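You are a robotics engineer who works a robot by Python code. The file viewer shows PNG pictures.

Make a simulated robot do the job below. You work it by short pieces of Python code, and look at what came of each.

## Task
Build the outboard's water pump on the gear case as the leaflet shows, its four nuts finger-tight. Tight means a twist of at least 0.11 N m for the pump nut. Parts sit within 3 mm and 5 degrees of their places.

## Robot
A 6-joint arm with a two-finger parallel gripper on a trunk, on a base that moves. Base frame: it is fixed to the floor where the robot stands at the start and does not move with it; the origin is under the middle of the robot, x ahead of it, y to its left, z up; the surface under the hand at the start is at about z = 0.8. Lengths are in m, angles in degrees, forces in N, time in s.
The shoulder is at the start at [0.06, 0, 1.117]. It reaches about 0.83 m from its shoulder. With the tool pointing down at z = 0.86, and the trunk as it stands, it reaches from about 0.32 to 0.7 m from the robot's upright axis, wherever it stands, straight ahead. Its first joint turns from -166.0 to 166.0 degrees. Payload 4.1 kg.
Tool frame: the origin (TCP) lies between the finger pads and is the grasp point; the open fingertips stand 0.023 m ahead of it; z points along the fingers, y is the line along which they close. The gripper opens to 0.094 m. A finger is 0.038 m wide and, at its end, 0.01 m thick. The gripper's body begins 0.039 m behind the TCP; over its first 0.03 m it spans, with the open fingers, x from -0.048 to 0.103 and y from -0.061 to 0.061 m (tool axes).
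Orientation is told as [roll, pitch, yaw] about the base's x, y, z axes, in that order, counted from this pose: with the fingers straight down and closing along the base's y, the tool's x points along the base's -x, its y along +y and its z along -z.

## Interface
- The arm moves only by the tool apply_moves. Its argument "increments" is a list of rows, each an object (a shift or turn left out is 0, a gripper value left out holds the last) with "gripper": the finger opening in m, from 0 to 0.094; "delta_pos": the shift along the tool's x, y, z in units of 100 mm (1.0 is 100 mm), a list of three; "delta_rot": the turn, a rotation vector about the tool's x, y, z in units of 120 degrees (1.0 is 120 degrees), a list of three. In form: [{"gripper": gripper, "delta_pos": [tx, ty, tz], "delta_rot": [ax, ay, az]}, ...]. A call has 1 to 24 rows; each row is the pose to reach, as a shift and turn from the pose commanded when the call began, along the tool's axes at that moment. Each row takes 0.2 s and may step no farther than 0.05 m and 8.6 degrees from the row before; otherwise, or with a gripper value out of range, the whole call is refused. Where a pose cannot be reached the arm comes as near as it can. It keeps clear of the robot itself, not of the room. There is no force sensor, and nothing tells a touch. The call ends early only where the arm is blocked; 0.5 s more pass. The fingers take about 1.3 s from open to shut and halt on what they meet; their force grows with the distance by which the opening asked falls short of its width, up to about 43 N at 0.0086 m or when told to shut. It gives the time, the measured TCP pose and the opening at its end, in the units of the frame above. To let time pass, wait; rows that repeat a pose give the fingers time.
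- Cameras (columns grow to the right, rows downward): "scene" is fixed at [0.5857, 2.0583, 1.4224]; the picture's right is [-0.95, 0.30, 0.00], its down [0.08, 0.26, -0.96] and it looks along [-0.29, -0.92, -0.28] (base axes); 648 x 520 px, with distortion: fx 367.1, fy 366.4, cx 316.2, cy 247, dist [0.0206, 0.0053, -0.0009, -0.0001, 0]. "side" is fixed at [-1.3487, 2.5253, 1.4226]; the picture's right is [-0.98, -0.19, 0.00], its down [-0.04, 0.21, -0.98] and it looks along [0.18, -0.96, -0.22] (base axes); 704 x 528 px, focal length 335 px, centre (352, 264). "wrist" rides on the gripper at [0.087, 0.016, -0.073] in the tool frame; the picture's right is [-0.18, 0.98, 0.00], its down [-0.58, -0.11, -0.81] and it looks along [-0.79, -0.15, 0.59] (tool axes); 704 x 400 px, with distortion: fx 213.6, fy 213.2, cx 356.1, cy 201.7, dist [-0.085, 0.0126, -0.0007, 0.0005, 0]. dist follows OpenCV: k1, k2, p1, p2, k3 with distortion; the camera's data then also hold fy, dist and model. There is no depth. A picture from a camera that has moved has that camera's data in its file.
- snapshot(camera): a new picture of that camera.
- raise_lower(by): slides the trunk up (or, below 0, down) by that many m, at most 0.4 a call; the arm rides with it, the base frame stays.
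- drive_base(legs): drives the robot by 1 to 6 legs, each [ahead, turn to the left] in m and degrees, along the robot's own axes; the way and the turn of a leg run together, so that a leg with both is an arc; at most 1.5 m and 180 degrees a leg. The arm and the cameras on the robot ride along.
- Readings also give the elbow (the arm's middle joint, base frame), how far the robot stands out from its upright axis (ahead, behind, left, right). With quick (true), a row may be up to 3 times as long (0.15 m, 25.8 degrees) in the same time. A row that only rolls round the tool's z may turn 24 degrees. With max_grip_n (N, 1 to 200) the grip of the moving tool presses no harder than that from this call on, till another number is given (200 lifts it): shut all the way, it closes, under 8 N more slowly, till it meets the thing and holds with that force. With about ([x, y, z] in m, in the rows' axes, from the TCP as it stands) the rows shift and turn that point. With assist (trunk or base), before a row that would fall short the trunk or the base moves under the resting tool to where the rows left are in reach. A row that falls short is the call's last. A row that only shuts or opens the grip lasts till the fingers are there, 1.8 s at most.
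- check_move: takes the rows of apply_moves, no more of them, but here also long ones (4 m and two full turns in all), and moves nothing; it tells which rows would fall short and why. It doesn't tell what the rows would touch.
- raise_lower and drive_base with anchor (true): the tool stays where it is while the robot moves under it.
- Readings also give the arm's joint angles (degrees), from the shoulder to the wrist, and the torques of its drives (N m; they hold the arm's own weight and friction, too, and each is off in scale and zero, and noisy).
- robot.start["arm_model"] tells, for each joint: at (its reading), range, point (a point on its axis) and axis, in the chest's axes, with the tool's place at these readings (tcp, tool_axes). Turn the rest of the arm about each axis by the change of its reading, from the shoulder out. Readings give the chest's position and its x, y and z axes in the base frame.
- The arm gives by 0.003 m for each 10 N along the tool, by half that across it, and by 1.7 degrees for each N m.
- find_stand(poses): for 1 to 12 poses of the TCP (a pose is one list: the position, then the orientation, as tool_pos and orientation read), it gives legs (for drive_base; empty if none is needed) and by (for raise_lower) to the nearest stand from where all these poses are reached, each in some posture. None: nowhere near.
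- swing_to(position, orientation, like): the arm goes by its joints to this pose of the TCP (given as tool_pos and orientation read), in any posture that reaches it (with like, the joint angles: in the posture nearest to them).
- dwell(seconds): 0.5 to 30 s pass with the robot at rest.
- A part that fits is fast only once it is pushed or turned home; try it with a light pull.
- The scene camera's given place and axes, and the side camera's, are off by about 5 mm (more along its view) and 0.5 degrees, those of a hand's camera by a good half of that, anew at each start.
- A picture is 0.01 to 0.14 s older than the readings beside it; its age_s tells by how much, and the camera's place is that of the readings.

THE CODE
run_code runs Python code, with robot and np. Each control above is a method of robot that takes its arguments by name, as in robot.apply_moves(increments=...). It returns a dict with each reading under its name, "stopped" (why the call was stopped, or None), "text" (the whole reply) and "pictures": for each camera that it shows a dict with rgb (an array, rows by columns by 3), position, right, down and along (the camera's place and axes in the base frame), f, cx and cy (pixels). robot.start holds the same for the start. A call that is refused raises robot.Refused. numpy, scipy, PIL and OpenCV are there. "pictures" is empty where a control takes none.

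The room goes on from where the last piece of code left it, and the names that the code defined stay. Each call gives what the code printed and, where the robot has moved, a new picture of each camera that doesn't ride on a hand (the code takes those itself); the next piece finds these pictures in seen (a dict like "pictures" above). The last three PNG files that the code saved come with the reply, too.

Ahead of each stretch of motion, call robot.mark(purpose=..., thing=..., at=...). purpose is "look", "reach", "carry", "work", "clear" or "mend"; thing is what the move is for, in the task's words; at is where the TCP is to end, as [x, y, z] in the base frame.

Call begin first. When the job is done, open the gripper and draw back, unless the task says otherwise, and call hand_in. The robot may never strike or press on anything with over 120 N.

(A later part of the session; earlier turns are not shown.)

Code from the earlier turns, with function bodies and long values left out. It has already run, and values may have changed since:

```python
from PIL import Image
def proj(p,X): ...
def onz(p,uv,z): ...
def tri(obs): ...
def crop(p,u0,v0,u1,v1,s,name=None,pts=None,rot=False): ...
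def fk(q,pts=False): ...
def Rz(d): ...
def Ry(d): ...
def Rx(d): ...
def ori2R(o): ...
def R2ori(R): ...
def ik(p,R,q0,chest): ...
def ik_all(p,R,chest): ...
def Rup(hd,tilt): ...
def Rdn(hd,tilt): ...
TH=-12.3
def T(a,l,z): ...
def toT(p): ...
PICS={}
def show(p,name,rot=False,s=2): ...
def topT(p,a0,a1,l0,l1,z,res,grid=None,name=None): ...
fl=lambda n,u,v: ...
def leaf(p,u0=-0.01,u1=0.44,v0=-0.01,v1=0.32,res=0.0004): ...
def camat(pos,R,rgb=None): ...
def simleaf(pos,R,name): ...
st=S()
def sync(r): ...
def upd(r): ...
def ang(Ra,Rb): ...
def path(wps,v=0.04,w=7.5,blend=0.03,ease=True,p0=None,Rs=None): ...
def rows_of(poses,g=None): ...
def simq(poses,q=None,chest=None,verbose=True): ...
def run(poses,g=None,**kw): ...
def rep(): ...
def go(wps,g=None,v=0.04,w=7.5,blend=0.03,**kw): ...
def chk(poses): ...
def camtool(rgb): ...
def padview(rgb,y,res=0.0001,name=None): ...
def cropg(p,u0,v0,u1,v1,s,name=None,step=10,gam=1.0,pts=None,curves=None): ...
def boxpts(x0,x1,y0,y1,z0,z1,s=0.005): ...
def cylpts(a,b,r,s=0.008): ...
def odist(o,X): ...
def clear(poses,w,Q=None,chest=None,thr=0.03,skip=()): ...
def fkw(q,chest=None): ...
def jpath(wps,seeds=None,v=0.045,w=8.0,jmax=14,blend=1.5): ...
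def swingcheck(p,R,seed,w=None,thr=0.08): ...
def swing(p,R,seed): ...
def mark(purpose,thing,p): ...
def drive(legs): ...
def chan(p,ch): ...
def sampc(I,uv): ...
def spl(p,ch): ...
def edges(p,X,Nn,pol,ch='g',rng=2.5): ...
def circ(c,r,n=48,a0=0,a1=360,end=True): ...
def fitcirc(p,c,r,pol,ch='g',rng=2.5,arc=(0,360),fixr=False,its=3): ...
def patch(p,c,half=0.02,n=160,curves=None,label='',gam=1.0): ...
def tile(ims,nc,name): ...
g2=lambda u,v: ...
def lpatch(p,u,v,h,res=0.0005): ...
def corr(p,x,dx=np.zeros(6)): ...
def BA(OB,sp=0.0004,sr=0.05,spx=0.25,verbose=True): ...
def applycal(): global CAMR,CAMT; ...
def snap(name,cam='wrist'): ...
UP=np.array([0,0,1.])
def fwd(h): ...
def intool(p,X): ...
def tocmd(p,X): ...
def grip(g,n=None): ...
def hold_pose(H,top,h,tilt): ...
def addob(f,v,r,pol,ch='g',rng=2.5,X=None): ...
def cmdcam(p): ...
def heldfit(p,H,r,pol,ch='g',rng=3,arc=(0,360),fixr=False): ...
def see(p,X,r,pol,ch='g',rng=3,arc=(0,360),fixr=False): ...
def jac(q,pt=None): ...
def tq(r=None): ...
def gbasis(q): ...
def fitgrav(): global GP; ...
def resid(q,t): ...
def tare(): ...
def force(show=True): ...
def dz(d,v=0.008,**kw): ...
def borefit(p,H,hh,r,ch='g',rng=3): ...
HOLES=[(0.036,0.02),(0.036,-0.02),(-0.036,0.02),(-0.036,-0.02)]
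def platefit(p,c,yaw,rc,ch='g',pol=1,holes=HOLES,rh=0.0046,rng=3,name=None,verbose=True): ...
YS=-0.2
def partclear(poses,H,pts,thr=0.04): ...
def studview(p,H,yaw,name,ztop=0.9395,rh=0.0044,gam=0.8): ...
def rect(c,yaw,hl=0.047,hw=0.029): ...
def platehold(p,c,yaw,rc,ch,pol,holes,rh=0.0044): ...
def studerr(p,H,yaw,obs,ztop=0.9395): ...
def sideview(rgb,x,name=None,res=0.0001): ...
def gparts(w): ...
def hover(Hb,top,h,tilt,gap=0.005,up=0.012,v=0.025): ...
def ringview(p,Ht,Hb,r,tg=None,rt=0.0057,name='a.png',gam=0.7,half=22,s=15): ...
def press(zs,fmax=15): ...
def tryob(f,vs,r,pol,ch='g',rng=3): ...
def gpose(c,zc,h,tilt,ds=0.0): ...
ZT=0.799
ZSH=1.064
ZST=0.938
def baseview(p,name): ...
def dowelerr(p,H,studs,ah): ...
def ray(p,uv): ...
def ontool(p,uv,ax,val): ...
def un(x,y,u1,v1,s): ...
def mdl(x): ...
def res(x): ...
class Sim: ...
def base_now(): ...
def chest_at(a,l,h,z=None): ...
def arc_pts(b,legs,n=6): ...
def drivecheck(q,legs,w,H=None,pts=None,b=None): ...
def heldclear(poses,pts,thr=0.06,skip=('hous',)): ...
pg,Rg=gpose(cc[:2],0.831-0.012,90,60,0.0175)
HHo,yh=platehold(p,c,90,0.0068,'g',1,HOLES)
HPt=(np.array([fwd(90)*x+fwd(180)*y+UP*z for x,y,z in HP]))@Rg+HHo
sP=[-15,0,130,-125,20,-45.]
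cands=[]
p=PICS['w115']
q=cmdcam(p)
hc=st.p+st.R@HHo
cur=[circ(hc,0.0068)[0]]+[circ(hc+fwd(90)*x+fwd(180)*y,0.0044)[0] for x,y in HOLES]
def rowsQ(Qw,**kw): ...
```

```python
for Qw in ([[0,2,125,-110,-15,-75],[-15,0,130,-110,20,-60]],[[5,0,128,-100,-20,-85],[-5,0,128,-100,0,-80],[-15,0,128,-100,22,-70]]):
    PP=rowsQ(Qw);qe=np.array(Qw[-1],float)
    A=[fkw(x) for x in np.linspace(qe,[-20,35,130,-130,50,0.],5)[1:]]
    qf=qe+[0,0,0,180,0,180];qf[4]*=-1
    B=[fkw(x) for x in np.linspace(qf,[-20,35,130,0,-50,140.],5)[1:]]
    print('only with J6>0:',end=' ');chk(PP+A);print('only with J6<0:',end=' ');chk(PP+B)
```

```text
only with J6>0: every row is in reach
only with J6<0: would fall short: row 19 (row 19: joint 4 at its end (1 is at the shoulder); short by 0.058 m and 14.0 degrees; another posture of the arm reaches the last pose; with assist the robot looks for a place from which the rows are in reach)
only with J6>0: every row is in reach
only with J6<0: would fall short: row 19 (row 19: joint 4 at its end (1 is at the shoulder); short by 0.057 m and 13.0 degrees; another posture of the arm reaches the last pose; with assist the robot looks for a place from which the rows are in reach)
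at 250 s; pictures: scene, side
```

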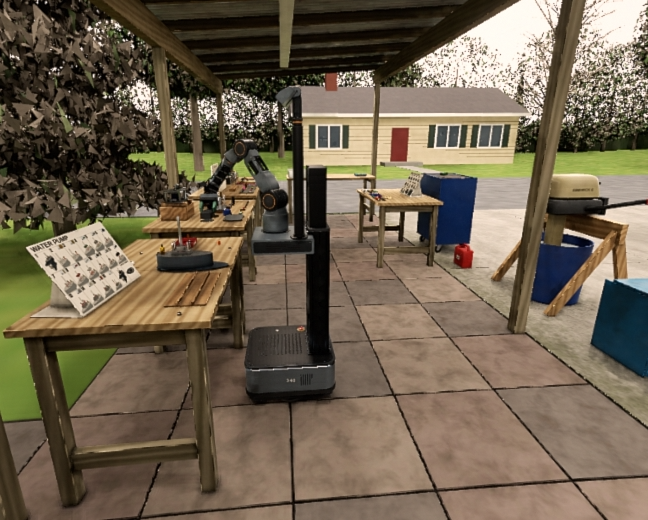

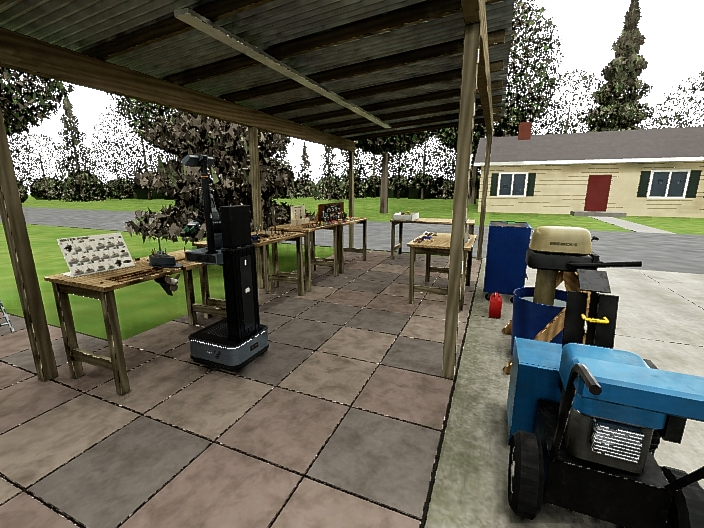

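```python
q1=np.array([3,1,127,-104,-17,-85.]);q2=np.array([-16,-1,129,-106,20,-66.])
PP=rowsQ([q1]);Q,E=simq(PP);heldclear(PP,HPt,0.12)
Qs=np.linspace(q1,q2,11);po=[fkw(x) for x in Qs];heldclear(po,HPt,0.12);print(toT(po[0][0]),toT(po[-1][0]),[round(np.degrees(np.arccos(min(1,(x[1]@Rg.T@UP)[2])))) for x in PP+po])
run(PP)
try:
    swing(*fkw(q2),q2)
except robot.Refused as e:
    print('refused',e)
    PP=rowsQ([q2]);qe=q2;A=[fkw(x) for x in np.linspace(qe,[-20,35,130,-130,50,0.],5)[1:]];chk(PP+A)
```

```text
n 11 maxerr 0.0 maxstep [3. 3. 2. 3. 7. 6.] min [   3.    1.  110. -131.  -83. -142.] max [  31.   26.  127. -104.  -17.  -85.] end [   3.    1.  127. -104.  -17.  -85.]
part: {'shaft': (56.8, 6), 'NR': (101.3, 4), 'FR': (111.6, 6)}
part: {'shaft': (55.5, 8)}
[0.6332 0.2005 1.1361] [0.634  0.245  1.1622] [2, 7, 10, 12, 14, 14, 14, 13, 12, 11, 11, 11, 10, 10, 9, 9, 8, 7, 6, 5, 4, 4]
t 252.5 T [0.6321 0.2005 1.1357] err mm [-1.1 -0.1 -0.4] rot [-0.   -0.08  0.11] w 0.0578 q [   2.9    0.6  127.4 -103.7  -16.9  -85.3] tq [-0.23, -9.83, 0.37, -8.6, 0.4, -0.11, 0.14] cz 1.1174
refused it found no way there; nothing moved
every row is in reach
at 252 s; pictures: scene, side
```

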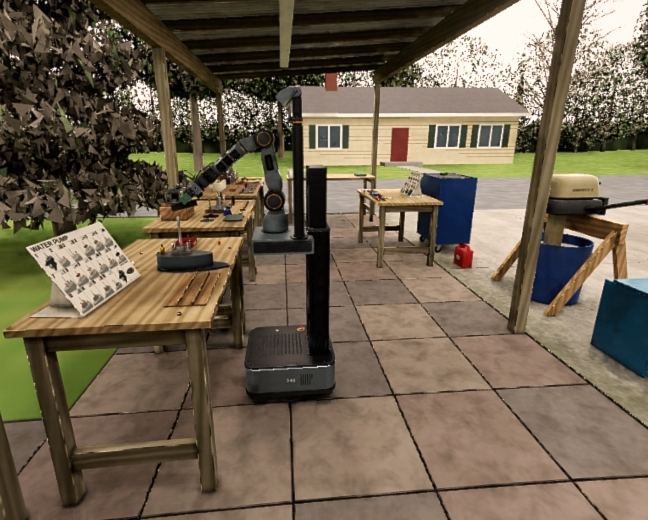

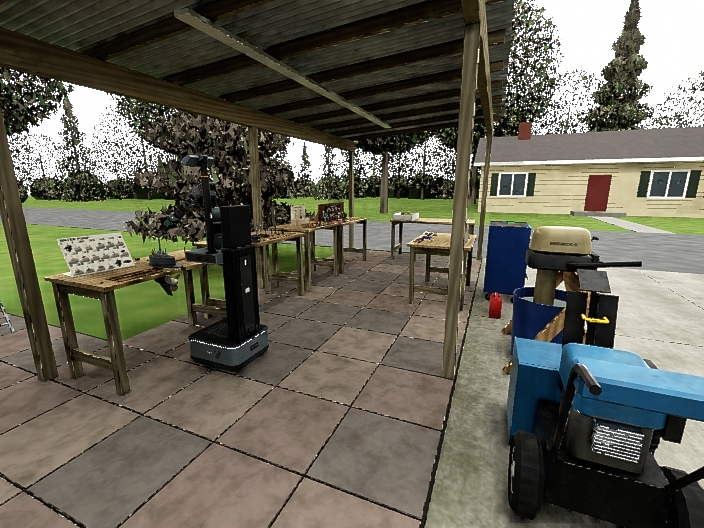

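```python
Q,E=simq(PP);print(Q.round(1))
try:
    r=run(PP)
except RuntimeError as e: print(e)
print(st.q)
```

```text
n 4 maxerr 0.0 maxstep [ 6.  1.  1.  1. 12.  6.] min [ -16.   -1.  127. -106.  -11.  -82.] max [  -0.    1.  129. -104.   20.  -66.] end [ -16.   -1.  129. -106.   20.  -66.]
[[  -0.3    0.6  127.4 -104.3  -10.6  -81.8]
 [  -6.6   -0.   128.  -105.     1.8  -75.4]
 [ -13.    -0.7  128.7 -105.7   14.1  -69. ]
 [ -16.    -1.   129.  -106.    20.   -66. ]]
t 253.7 T [0.6343 0.2448 1.1633] err mm [ 0.1 -0.2  1.1] rot [ 0.29 -0.07  0.05] w 0.0578 q [ -16.1   -1.2  128.9 -105.4   19.8  -66.4] tq [-0.32, -8.69, 0.44, -9.31, -0.37, 0.59, 0.12] cz 1.1174
[ -16.1   -1.2  128.9 -105.4   19.8  -66.4]
at 254 s; pictures: scene, side
```

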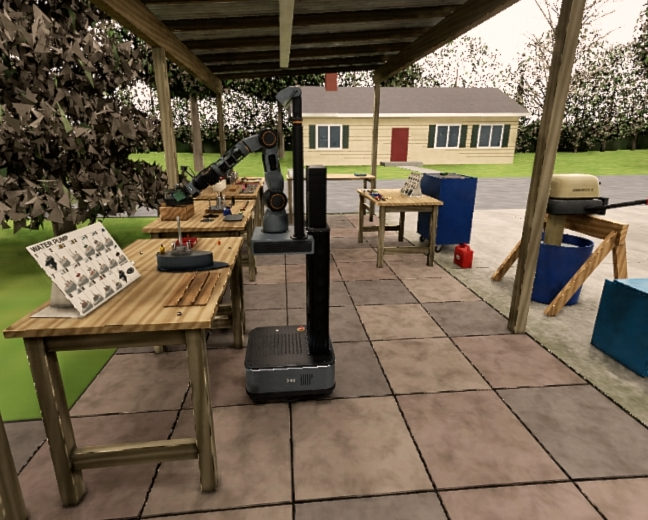

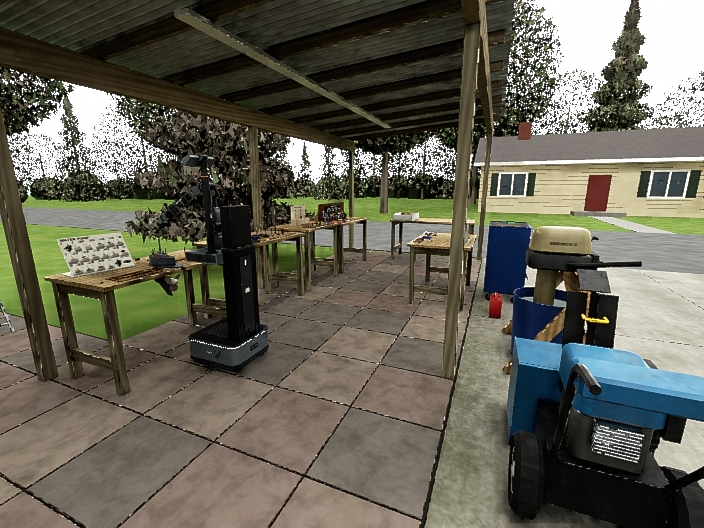

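```python
p2,R2=hold_pose(HHo,T(0.6445,0.308,ZSH+0.0325+0.003),YS-yh,60)
p5=p2-UP*0.0175
P3=path([(p2+UP*0.028,R2),(p2+UP*0.008,R2)],v=0.025,blend=0.01)+[(p2,R2),(p2-UP*0.008,R2),(p2-UP*0.014,R2),(p5,R2)];simq(P3);heldclear(P3[:-3],HPt)
run(P3);force();p=snap('w116');show(p,'a.png')
q=cmdcam(p);hc=st.p+st.R@HHo;sp=T(*toT(hc)[:2],ZSH+st.p[2]-st.mp[2]);print(toT(hc))
cropg(q,340,135,390,185,18,'b.png',curves=[circ(hc,0.0069)[0],circ(sp,0.0044)[0]],pts=[sp],step=5,gam=0.5)
```

```text
n 9 maxerr 0.0 maxstep [3. 2. 1. 5. 1. 6.] min [ -25.   -1.  129. -127.   21.  -64.] max [ -17.    7.  133. -107.   28.  -36.] end [ -25.    7.  133. -127.   28.  -36.]
part: {'shaft': (3.0, 5)}
t 255.7 T [0.6179 0.3088 1.098 ] err mm [0.6 0.8 0.2] rot [-0.21 -0.26  0.03] w 0.0578 q [ -25.5    7.4  133.  -126.7   28.3  -36.3] tq [-0.94, -10.52, 0.38, -7.79, -0.29, 1.2, 0.06] cz 1.1174
   force on tool (a,l,z) [ 1.7 -0.1 -3.6] res [-0.33 -1.45 -0.82 -0.13  0.33 -0.02]
[0.6445 0.308  1.082 ]
at 256 s; pictures: scene, side, a.png, b.png
```

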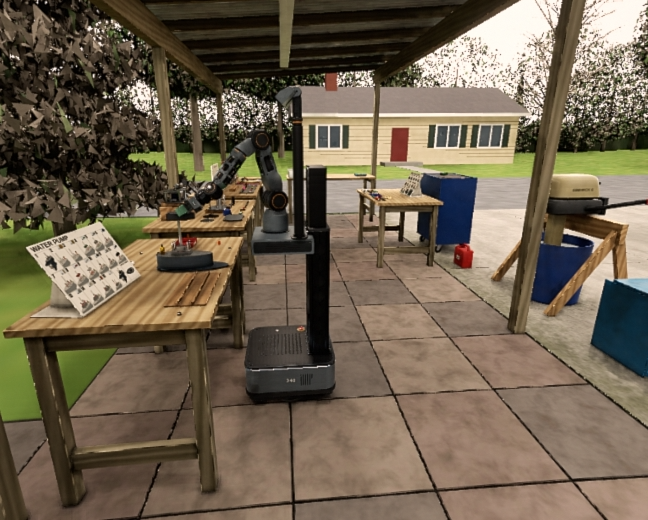

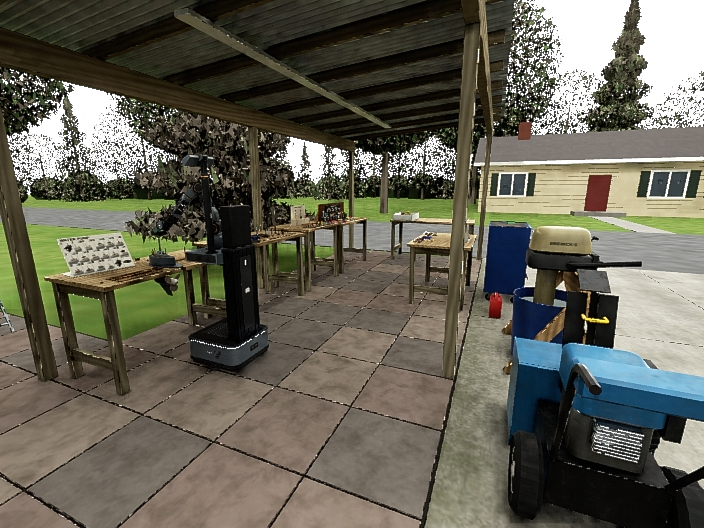

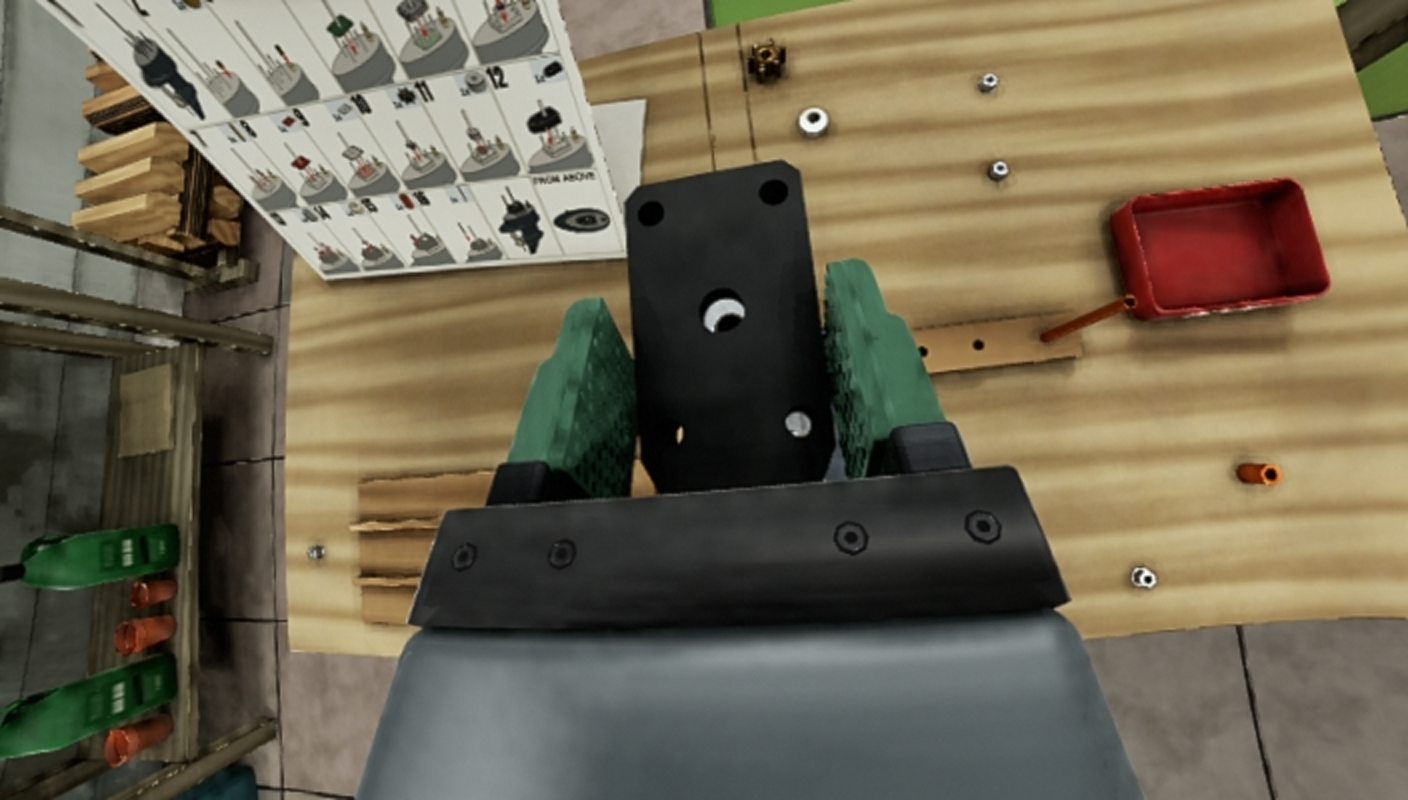

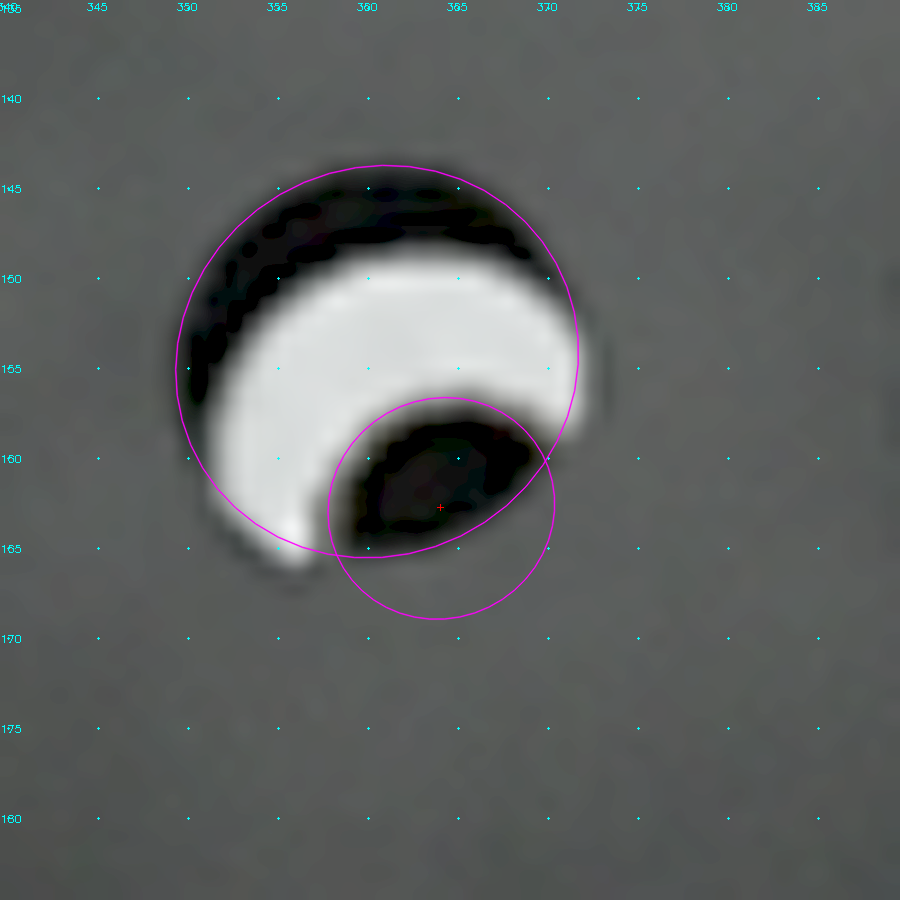

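```python
c_,rr,e_,n=fitcirc(q,onz(q,(365.5,164.6),sp[2]),0.0058,1,'g',2,arc=(-25,75),fixr=True);e=c_-sp;print(toT(e)*1000,e_,n)
tare()
pa=st.p+e*0.9
run([(pa-UP*0.002,st.R),(pa-UP*0.005,st.R),(pa-UP*0.009,st.R),(pa-UP*0.014,st.R),(pa-UP*0.02,st.R)]);F=force()
p=snap('w117');q=cmdcam(p);hc=st.p+st.R@HHo
cur=[circ(hc,0.0068)[0]]+[circ(hc+fwd(YS)*x+fwd(YS+90)*y,0.0044)[0] for x,y in HOLES]
cropg(q,300,70,430,250,6,'c.png',curves=cur,step=0,gam=0.5)
```

```text
[-1.2929 -0.5234  0.    ] 0.12850278517899155 48
t 257.2 T [0.6158 0.3083 1.0789] err mm [-0.4  0.7  1.1] rot [-0.19 -0.16  0.03] w 0.0578 q [ -25.4   10.2  134.1 -132.3   30.8  -30. ] tq [-0.12, -10.28, 0.41, -7.29, -0.35, 1.34, 0.11] cz 1.1174
   force on tool (a,l,z) [-2.9  0.5  1.6] res [ 0.82  0.63  0.12 -0.09  0.07  0.05]
at 257 s; pictures: scene, side, c.png
```

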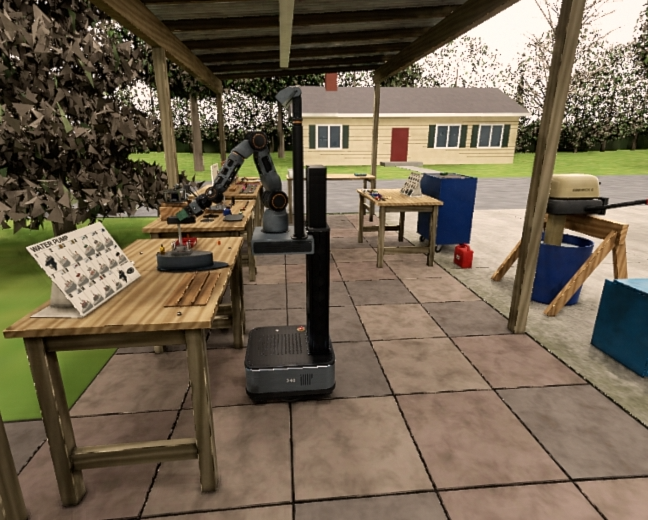

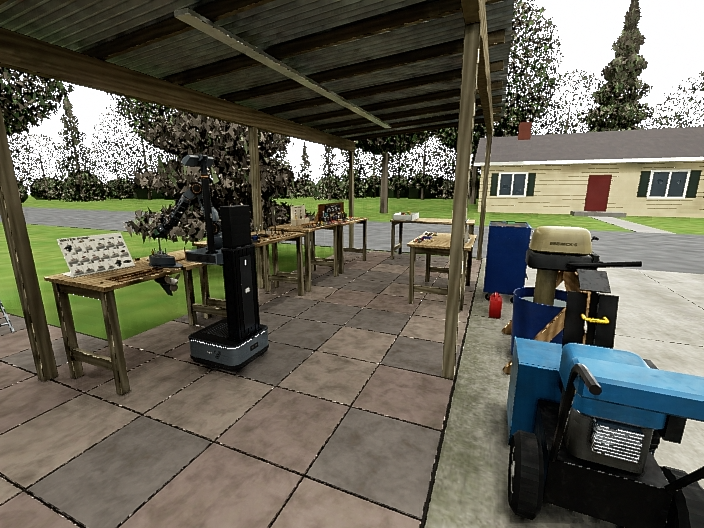

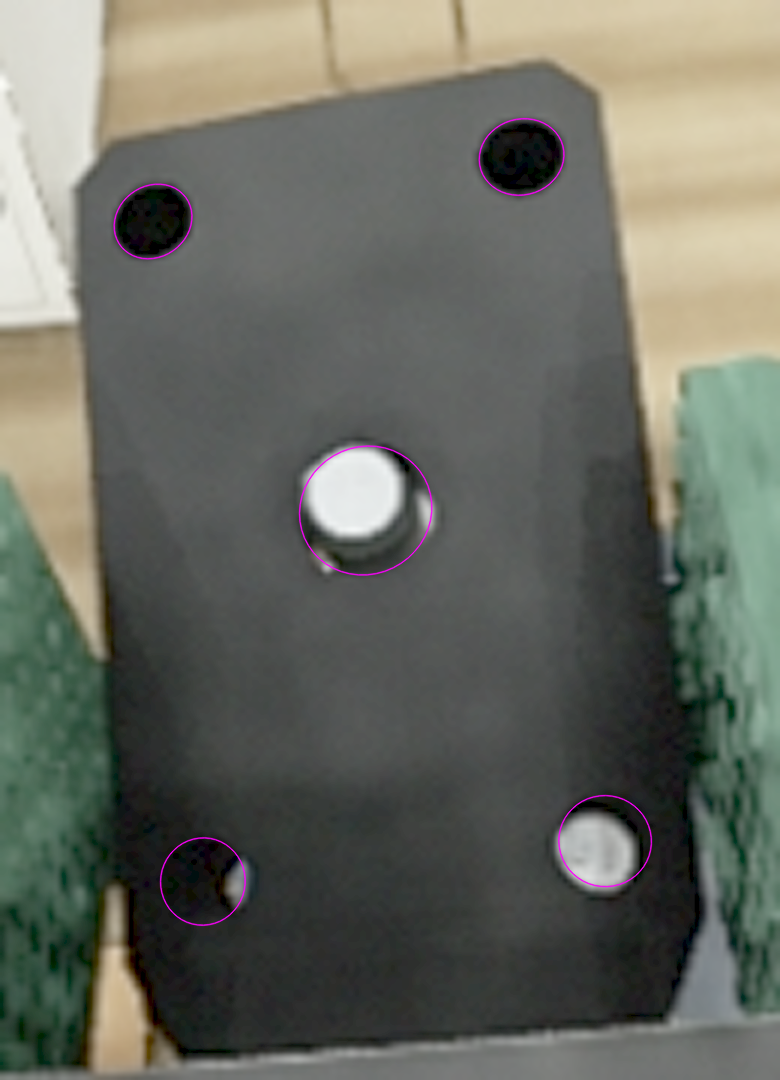

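```python
p3,R3=hold_pose(HHo,T(0.6446,0.3079,0.9745),YS-yh,60)
go([(p3+UP*0.012,R3),(p3,R3)],v=0.02,blend=0.005);st.tare=np.zeros(6);force();tare();p=snap('w118');studview(p,HHo,YS,'b.png',ztop=ZST,gam=0.5)
q=cmdcam(p);hc=st.p+st.R@HHo
cur=[circ(hc,0.0068)[0]]+[circ(hc+fwd(YS)*x+fwd(YS+90)*y,0.0044)[0] for x,y in HOLES]
cropg(q,280,40,450,250,5,'c.png',curves=cur,step=0,gam=0.5)
```

```text
t 258.7 T [0.6176 0.3087 0.9883] err mm [ 0.2  0.7 -2. ] rot [-0.19 -0.16  0.03] w 0.0578 q [ -25.5   26.1  134.  -146.1   42.9  -12.8] tq [-0.78, -13.26, 0.38, -5.65, -0.02, 1.38, 0.05] cz 1.1174
   force on tool (a,l,z) [ 0.3 -0.  -2.5] res [-0.17 -1.45 -0.84  0.    0.33 -0.03]
at 259 s; pictures: scene, side, b.png, c.png
```

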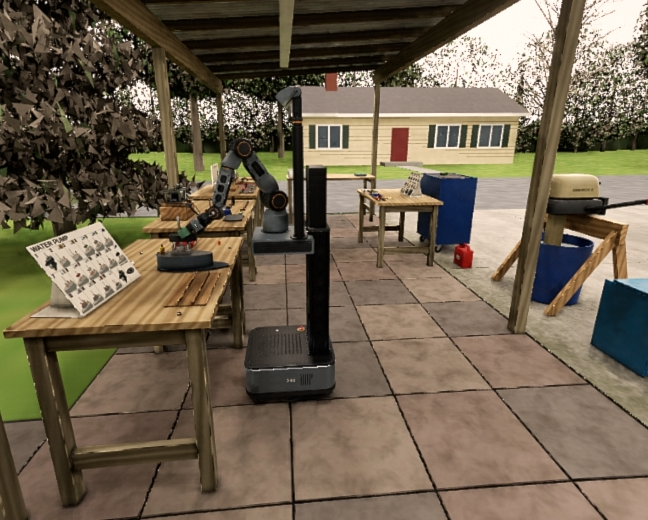

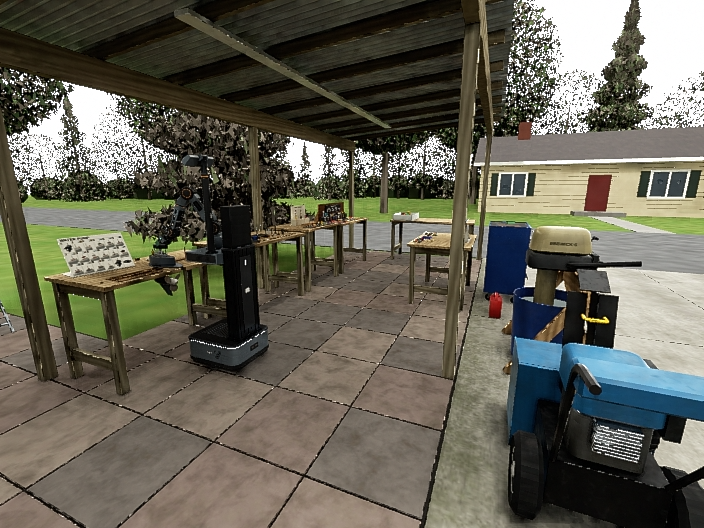

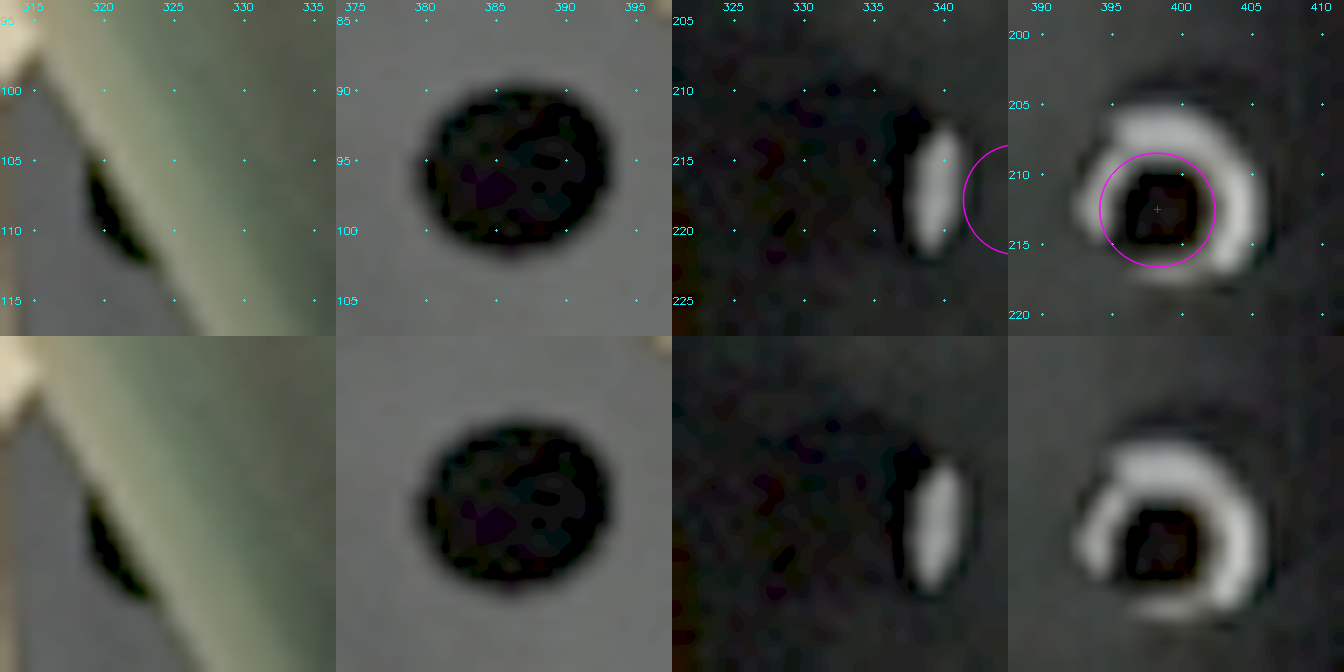

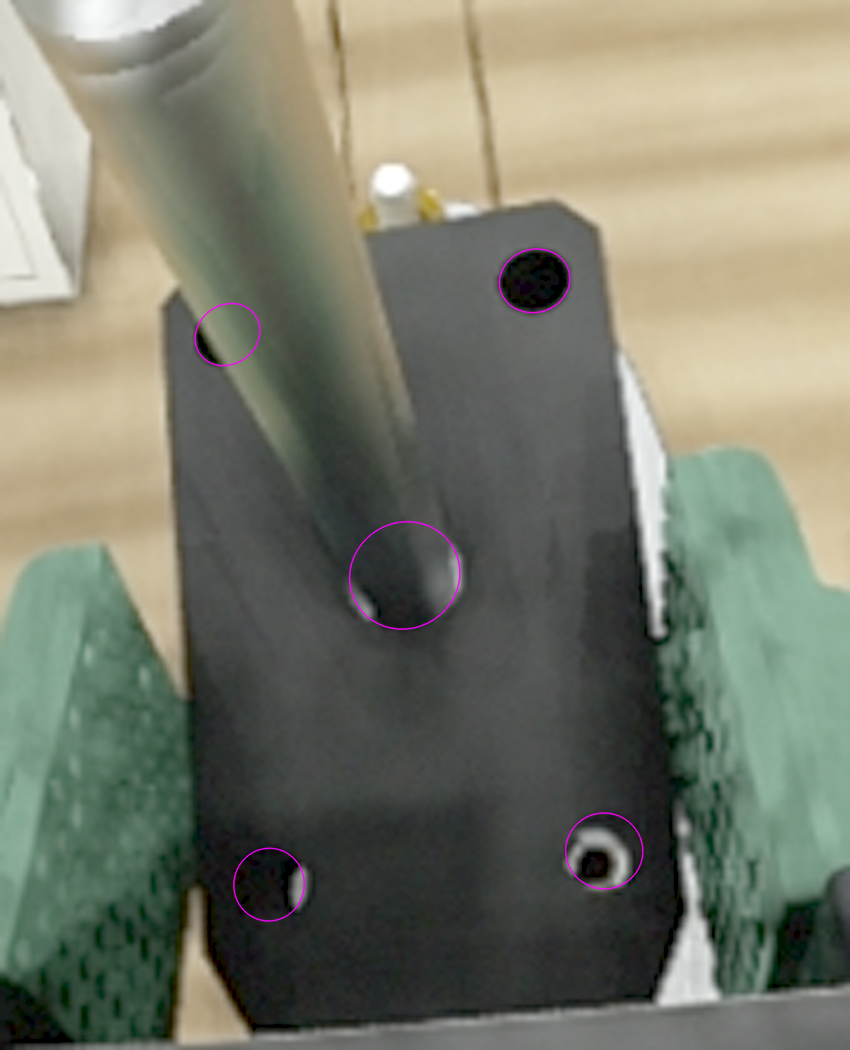

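```python
b=toT(st.p)[:2]
go([(T(*b,0.979),st.R)],v=0.005);F=force()
if F[2]<3.5:
    go([(T(*b,0.959),st.R)],v=0.007);F=force()
if F[2]<3.5:
    go([(T(*b,0.948),st.R)],v=0.005);F=force()
if F[2]<3.5:
    F=press([0.944,0.9415],fmax=5)
p=snap('w119');show(p,'a.png')
```

```text
t 259.8 T [0.6166 0.3078 0.9788] err mm [-0.8 -0.1 -0.2] rot [-0.24 -0.15  0.04] w 0.0578 q [ -25.3   28.2  133.7 -147.3   44.3  -11.4] tq [-0.11, -13.76, 0.45, -5.4, -0.15, 1.36, 0.12] cz 1.1174
   force on tool (a,l,z) [-1.6 -0.   1. ] res [ 0.67 -0.22  0.03 -0.14 -0.03  0.07]
t 261.0 T [0.6173 0.3082 0.9593] err mm [-0.1  0.2  0.3] rot [-0.24 -0.15  0.04] w 0.0578 q [ -25.3   32.   133.  -149.    46.9   -9. ] tq [-0.1, -14.06, 0.44, -4.85, 0.08, 1.44, 0.03] cz 1.1174
   force on tool (a,l,z) [-0.4  1.   0.1] res [ 0.68 -0.04  0.19  0.06  0.05 -0.02]
t 262.0 T [0.6178 0.3094 0.9488] err mm [0.4 1.5 0.8] rot [-0.19 -0.16  0.03] w 0.0578 q [ -25.2   34.   132.6 -150.1   48.4   -7.7] tq [0.01, -13.62, 0.4, -4.24, 0.14, 1.41, 0.06] cz 1.1174
   force on tool (a,l,z) [0.1 1.4 0.3] res [0.79 0.64 0.6  0.11 0.01 0.01]
t 262.7 T [0.6175 0.3069 0.9438] err mm [ 0.1 -1.  -0.2] rot [-0.24 -0.15 -0.06] w 0.0578 q [ -25.3   34.8  132.3 -150.    48.8   -7.6] tq [-0.71, -13.18, 0.4, -4.96, 0.1, 1.4, 0.04] cz 1.1174
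   force on tool (a,l,z) [-1.3  0.2  1.1] res [ 0.07  1.19 -0.19  0.06  0.   -0.01]
t 263.2 T [0.6174 0.3078 0.9443] err mm [ 0.  -0.1  2.8] rot [-0.16 -0.27  0.02] w 0.0578 q [ -25.4   35.1  132.3 -150.    49.1   -7.3] tq [-1.43, -12.14, 0.44, -3.3, 0.03, 0.89, 0.11] cz 1.1174
   force on tool (a,l,z) [ 2.5 -0.5  2.2] res [-0.65  2.25  1.43 -0.01 -0.51  0.06]
at 263 s; pictures: scene, side, a.png
```

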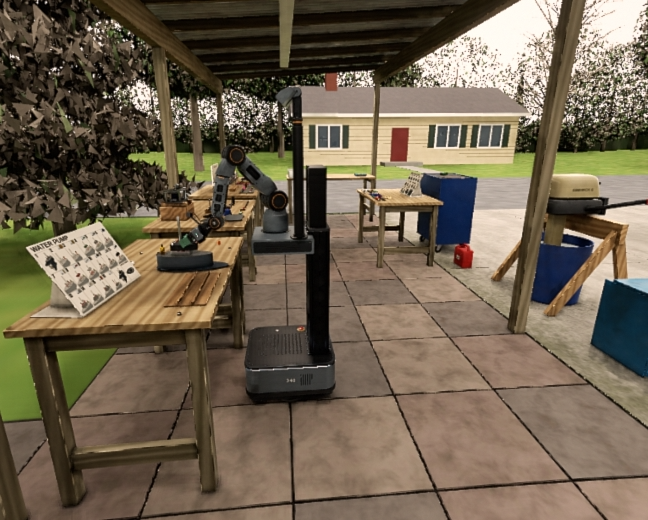

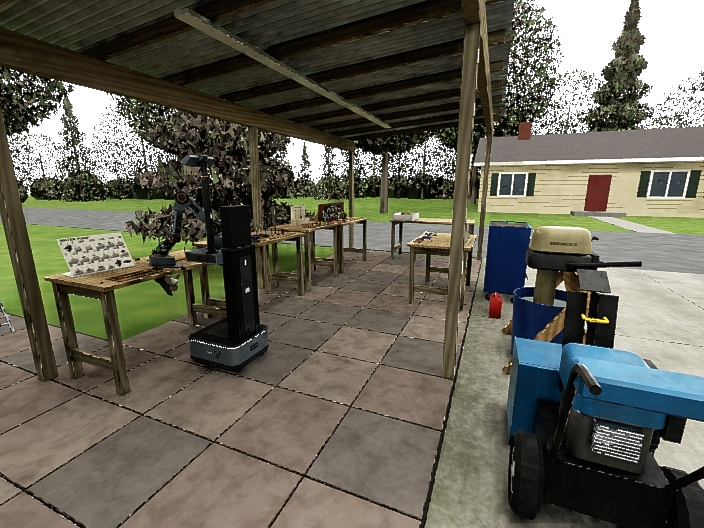

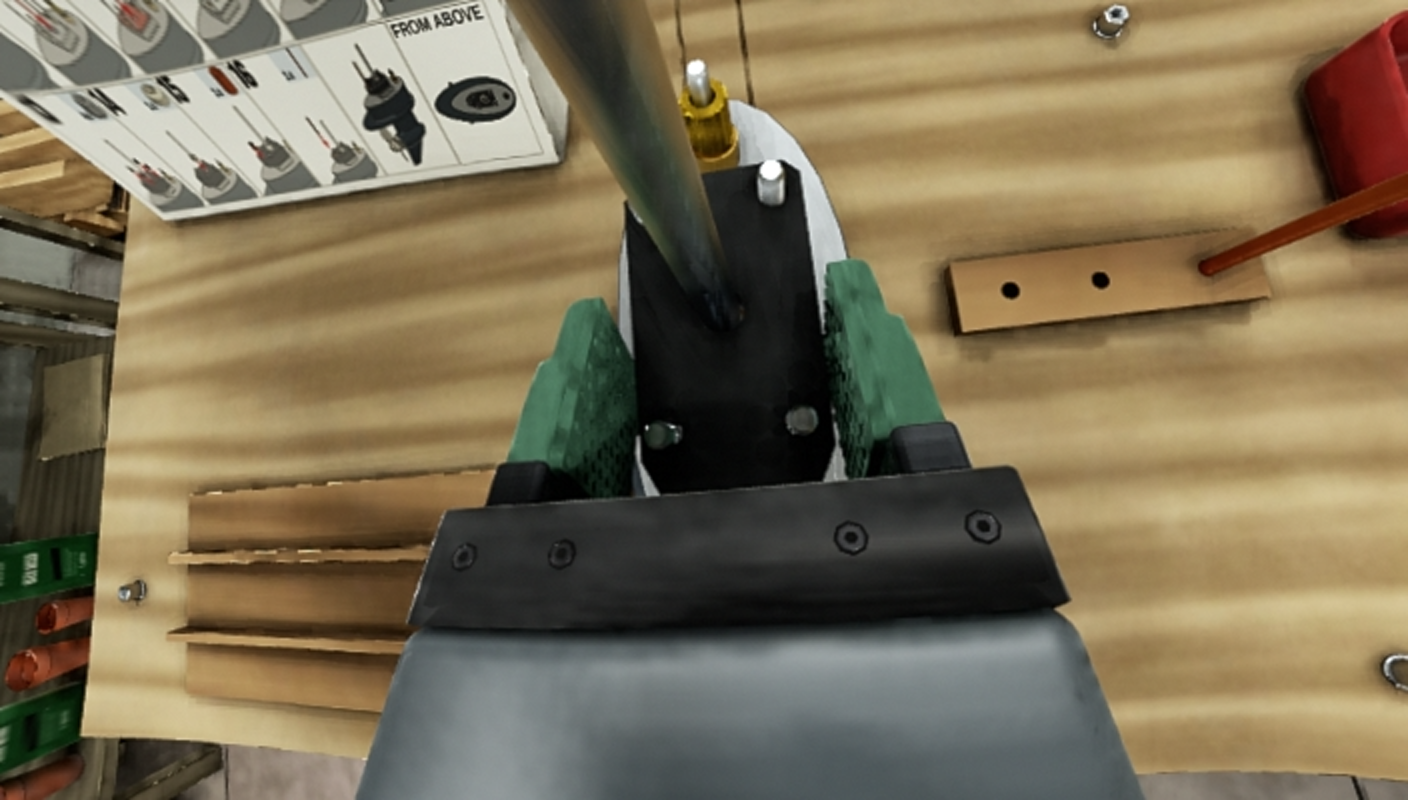

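```python
mark('work','housing',T(*b,0.944))
F=press([0.9388],fmax=20)
mark('clear','housing',T(*b,0.99))
run([(T(*b,0.9435),st.R)]*3,g=[0.0,0.068,0.068]);st.tare=np.zeros(6);force()
p=snap('w120');cropg(p,280,40,450,250,5,'a.png',step=0,gam=0.5,curves=[circ(T(0.645+x,0.308+y,z),r)[0] for x,y in HOLES for z,r in ((0.928,0.0044),(ZST,0.003))])
# nuts from stored pictures
NUT={'N':(0.454,-0.0055),'F1':(0.843,0.055),'F2':(0.943,0.041),'L':(0.524,0.850)}
ims=[]
for nm,k in [('w104','F1'),('w105','F1'),('w104','F2'),('w75','N'),('w83','L'),('w86','N')]:
    q=PICS[nm];u,v=np.round(proj(q,T(*NUT[k],0.806))).astype(int);u=int(np.clip(u,32,672));v=int(np.clip(v,24,376))
    ims.append(cropg(q,u-30,v-22,u+30,v+22,8,step=10,gam=0.8))
Image.fromarray(np.vstack([np.hstack(ims[:3]),np.hstack(ims[3:])])).save('b.png')
```

```text
t 263.7 T [0.6171 0.3079 0.9441] err mm [-0.3 -0.   5.3] rot [-0.16 -0.27  0.02] w 0.0578 q [ -25.4   35.3  132.1 -150.    49.2   -7.3] tq [-1.12, -7.07, 0.5, -1.66, -0.12, -0.55, 0.14] cz 1.1176
   force on tool (a,l,z) [-1.3 -1.7 13.9] res [-0.34  7.37  3.07 -0.16 -1.95  0.09]
t 264.8 T [0.6172 0.3087 0.944 ] err mm [-0.2  0.7  0.5] rot [-0.03  0.11  0.1 ] w 0.0677 q [ -25.4   34.8  132.3 -149.8   48.5   -7.6] tq [-0.53, -12.93, 0.44, -4.03, 0.0, 1.1, 0.09] cz 1.1174
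   force on tool (a,l,z) [-0.4 -0.1  0. ] res [ 0.08 -0.02 -0.1  -0.03  0.03  0.01]
at 265 s; pictures: scene, side, a.png, b.png
```

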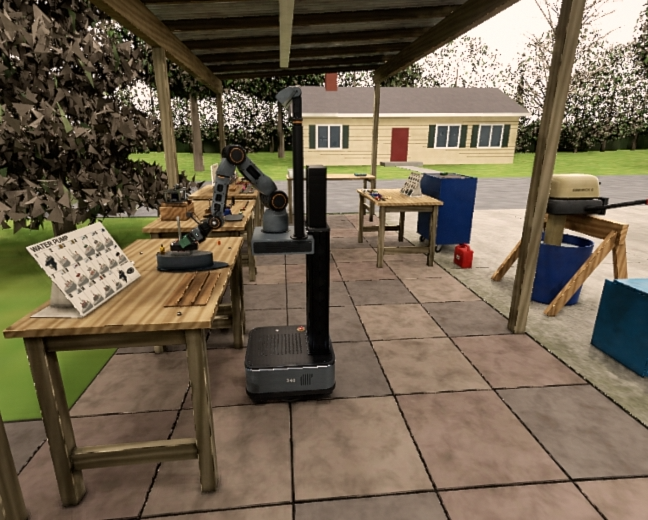

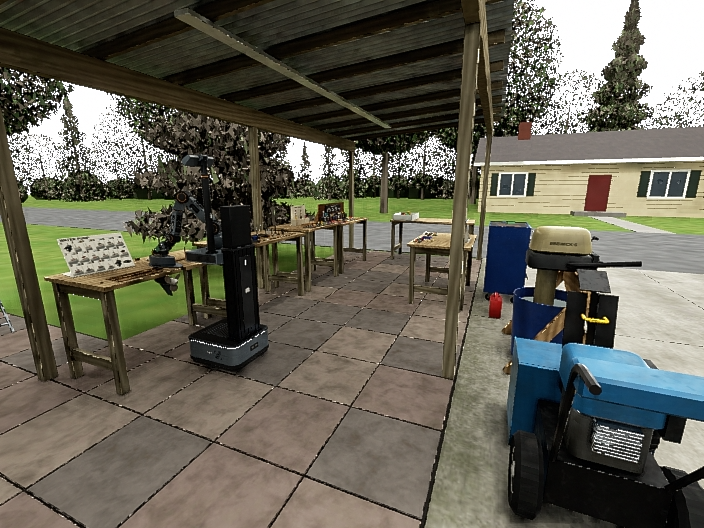

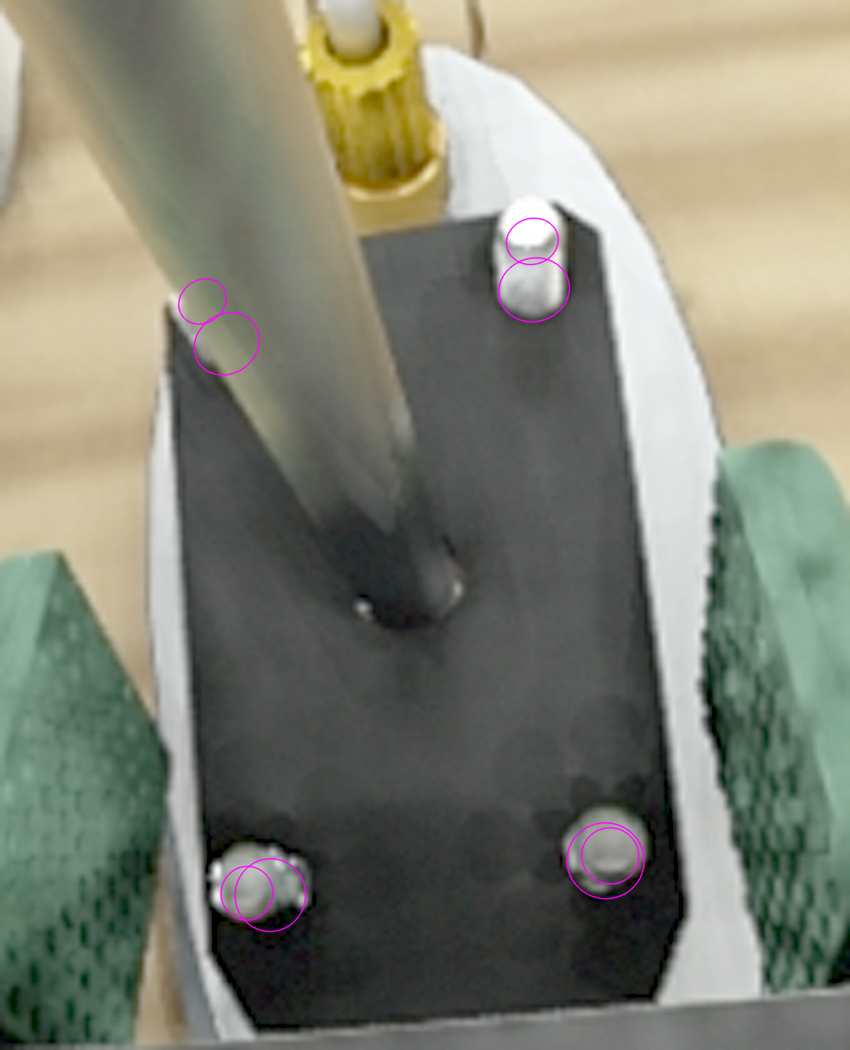

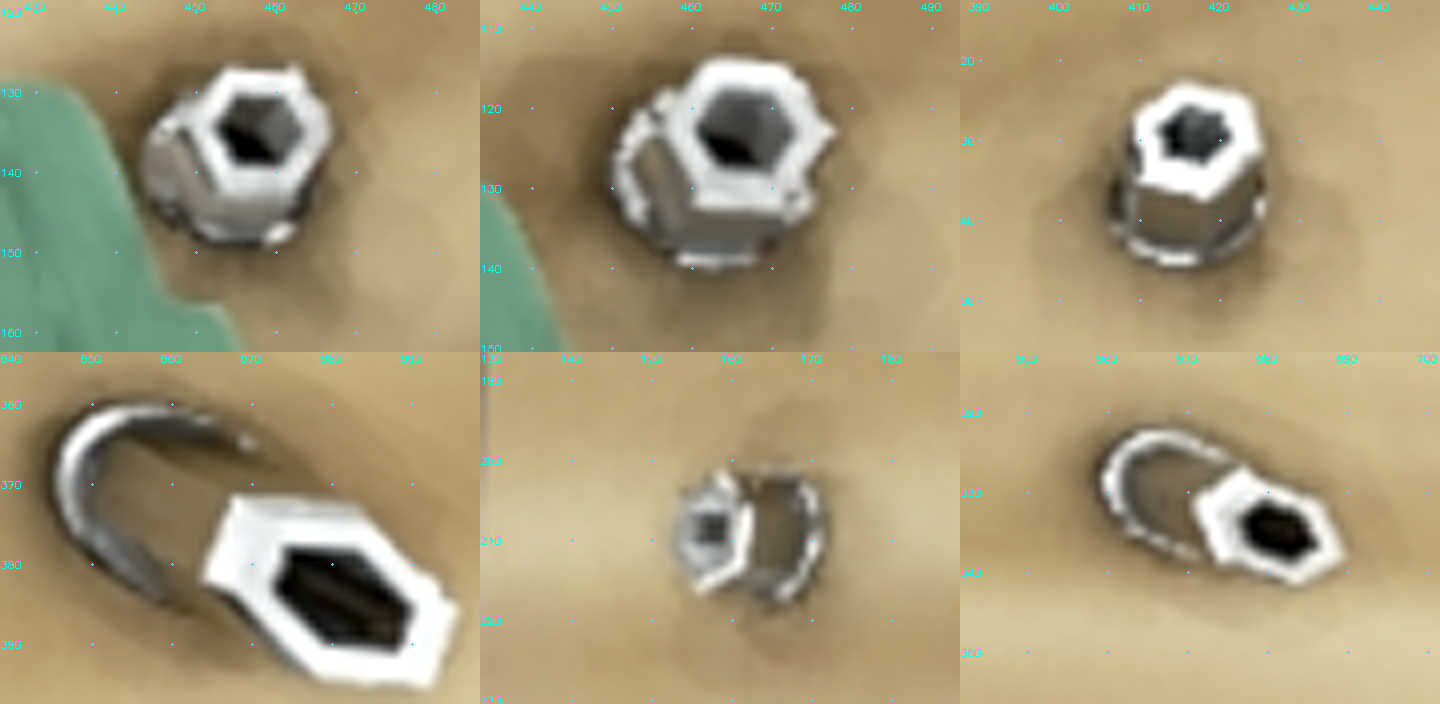

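```python
def hexfit(p,uvs,z):
    X=np.array([toT(onz(p,np.array(u,float),z))[:2] for u in uvs]);c=X.mean(0);d=X-c;an=np.arctan2(d[:,1],d[:,0])
    return c,np.hypot(*d.T).mean(),np.degrees(np.angle(np.exp(6j*an).mean()))/6
obs={'N':[('w75',[(668,371.5),(683,373),(695.5,385.5),(692,395.5),(678,393),(664.5,382)]),('w86',[(676.5,327),(686,331),(689.5,337.5),(684,341.3),(674,338),(671,331)])],
'F1':[('w104',[(453.3,127),(462.5,127),(467,134.5),(462,142.5),(453,142.5),(448.5,135)]),('w105',[(461.7,114),(472,114),(477.5,123),(472,132),(460.5,132.5),(455.5,123.5)])],
'F2':[('w104',[(416,22.8),(423.5,24.3),(425,31),(418,37.3),(410,35.5),(409,28)])]}
for k,o in obs.items():
    for nm,u in o:
        for z in (0.811,0.813): print(k,nm,z,hexfit(PICS[nm],u,z))
print(toT(tri([(PICS['w75'],np.array((681.2,383.5))),(PICS['w86'],np.array((681,334.8)))])[0]))
print(toT(tri([(PICS['w75'],np.array((681.2,383.5))),(PICS['w100'],np.array((584.5,189.8)))])[0]))
print(toT(tri([(PICS['w105'],np.array((466.7,123))),(PICS['w75'],np.array((329,20.3)))])[0]))
q=PICS['w105']
for z in (0.811,0.813):
    c=onz(q,(466.6,123.2),z);cb=c.copy();cb[2]=ZT+0.001
    im=cropg(q,440,105,490,150,14,step=0,curves=[circ(c,0.0075)[0],circ(cb,0.0085)[0]]);ims=[im] if z==0.811 else ims+[im]
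Image.fromarray(np.hstack(ims)).save('a.png')
```

```text
N w75 0.811 (array([ 0.4569, -0.0067]), np.float64(0.007213249093947122), np.float64(6.1953787671105145))
N w75 0.813 (array([ 0.4592, -0.0054]), np.float64(0.007127407041518013), np.float64(6.195378767110476))
N w86 0.811 (array([ 0.4579, -0.006 ]), np.float64(0.007243846885815616), np.float64(5.869581617850668))
N w86 0.813 (array([ 0.459 , -0.0038]), np.float64(0.007189638070624335), np.float64(5.869581617850861))
F1 w104 0.811 (array([0.8458, 0.0541]), np.float64(0.006843802254407719), np.float64(4.954863275227159))
F1 w104 0.813 (array([0.8452, 0.055 ]), np.float64(0.006756951680608084), np.float64(4.954863275227016))
F1 w105 0.811 (array([0.8446, 0.054 ]), np.float64(0.007157713798730907), np.float64(4.65313172951106))
F1 w105 0.813 (array([0.844, 0.055]), np.float64(0.007053296761606827), np.float64(4.653131729510863))
F2 w104 0.811 (array([0.9442, 0.0418]), np.float64(0.0074152659662786585), np.float64(-13.774376178848703))
F2 w104 0.813 (array([0.9424, 0.0429]), np.float64(0.007321163290586412), np.float64(-13.774376178849037))
[ 0.4572 -0.0068  0.8112]
[ 0.454  -0.0082  0.808 ]
[0.845  0.0536 0.8093]
at 265 s; pictures: a.png
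```

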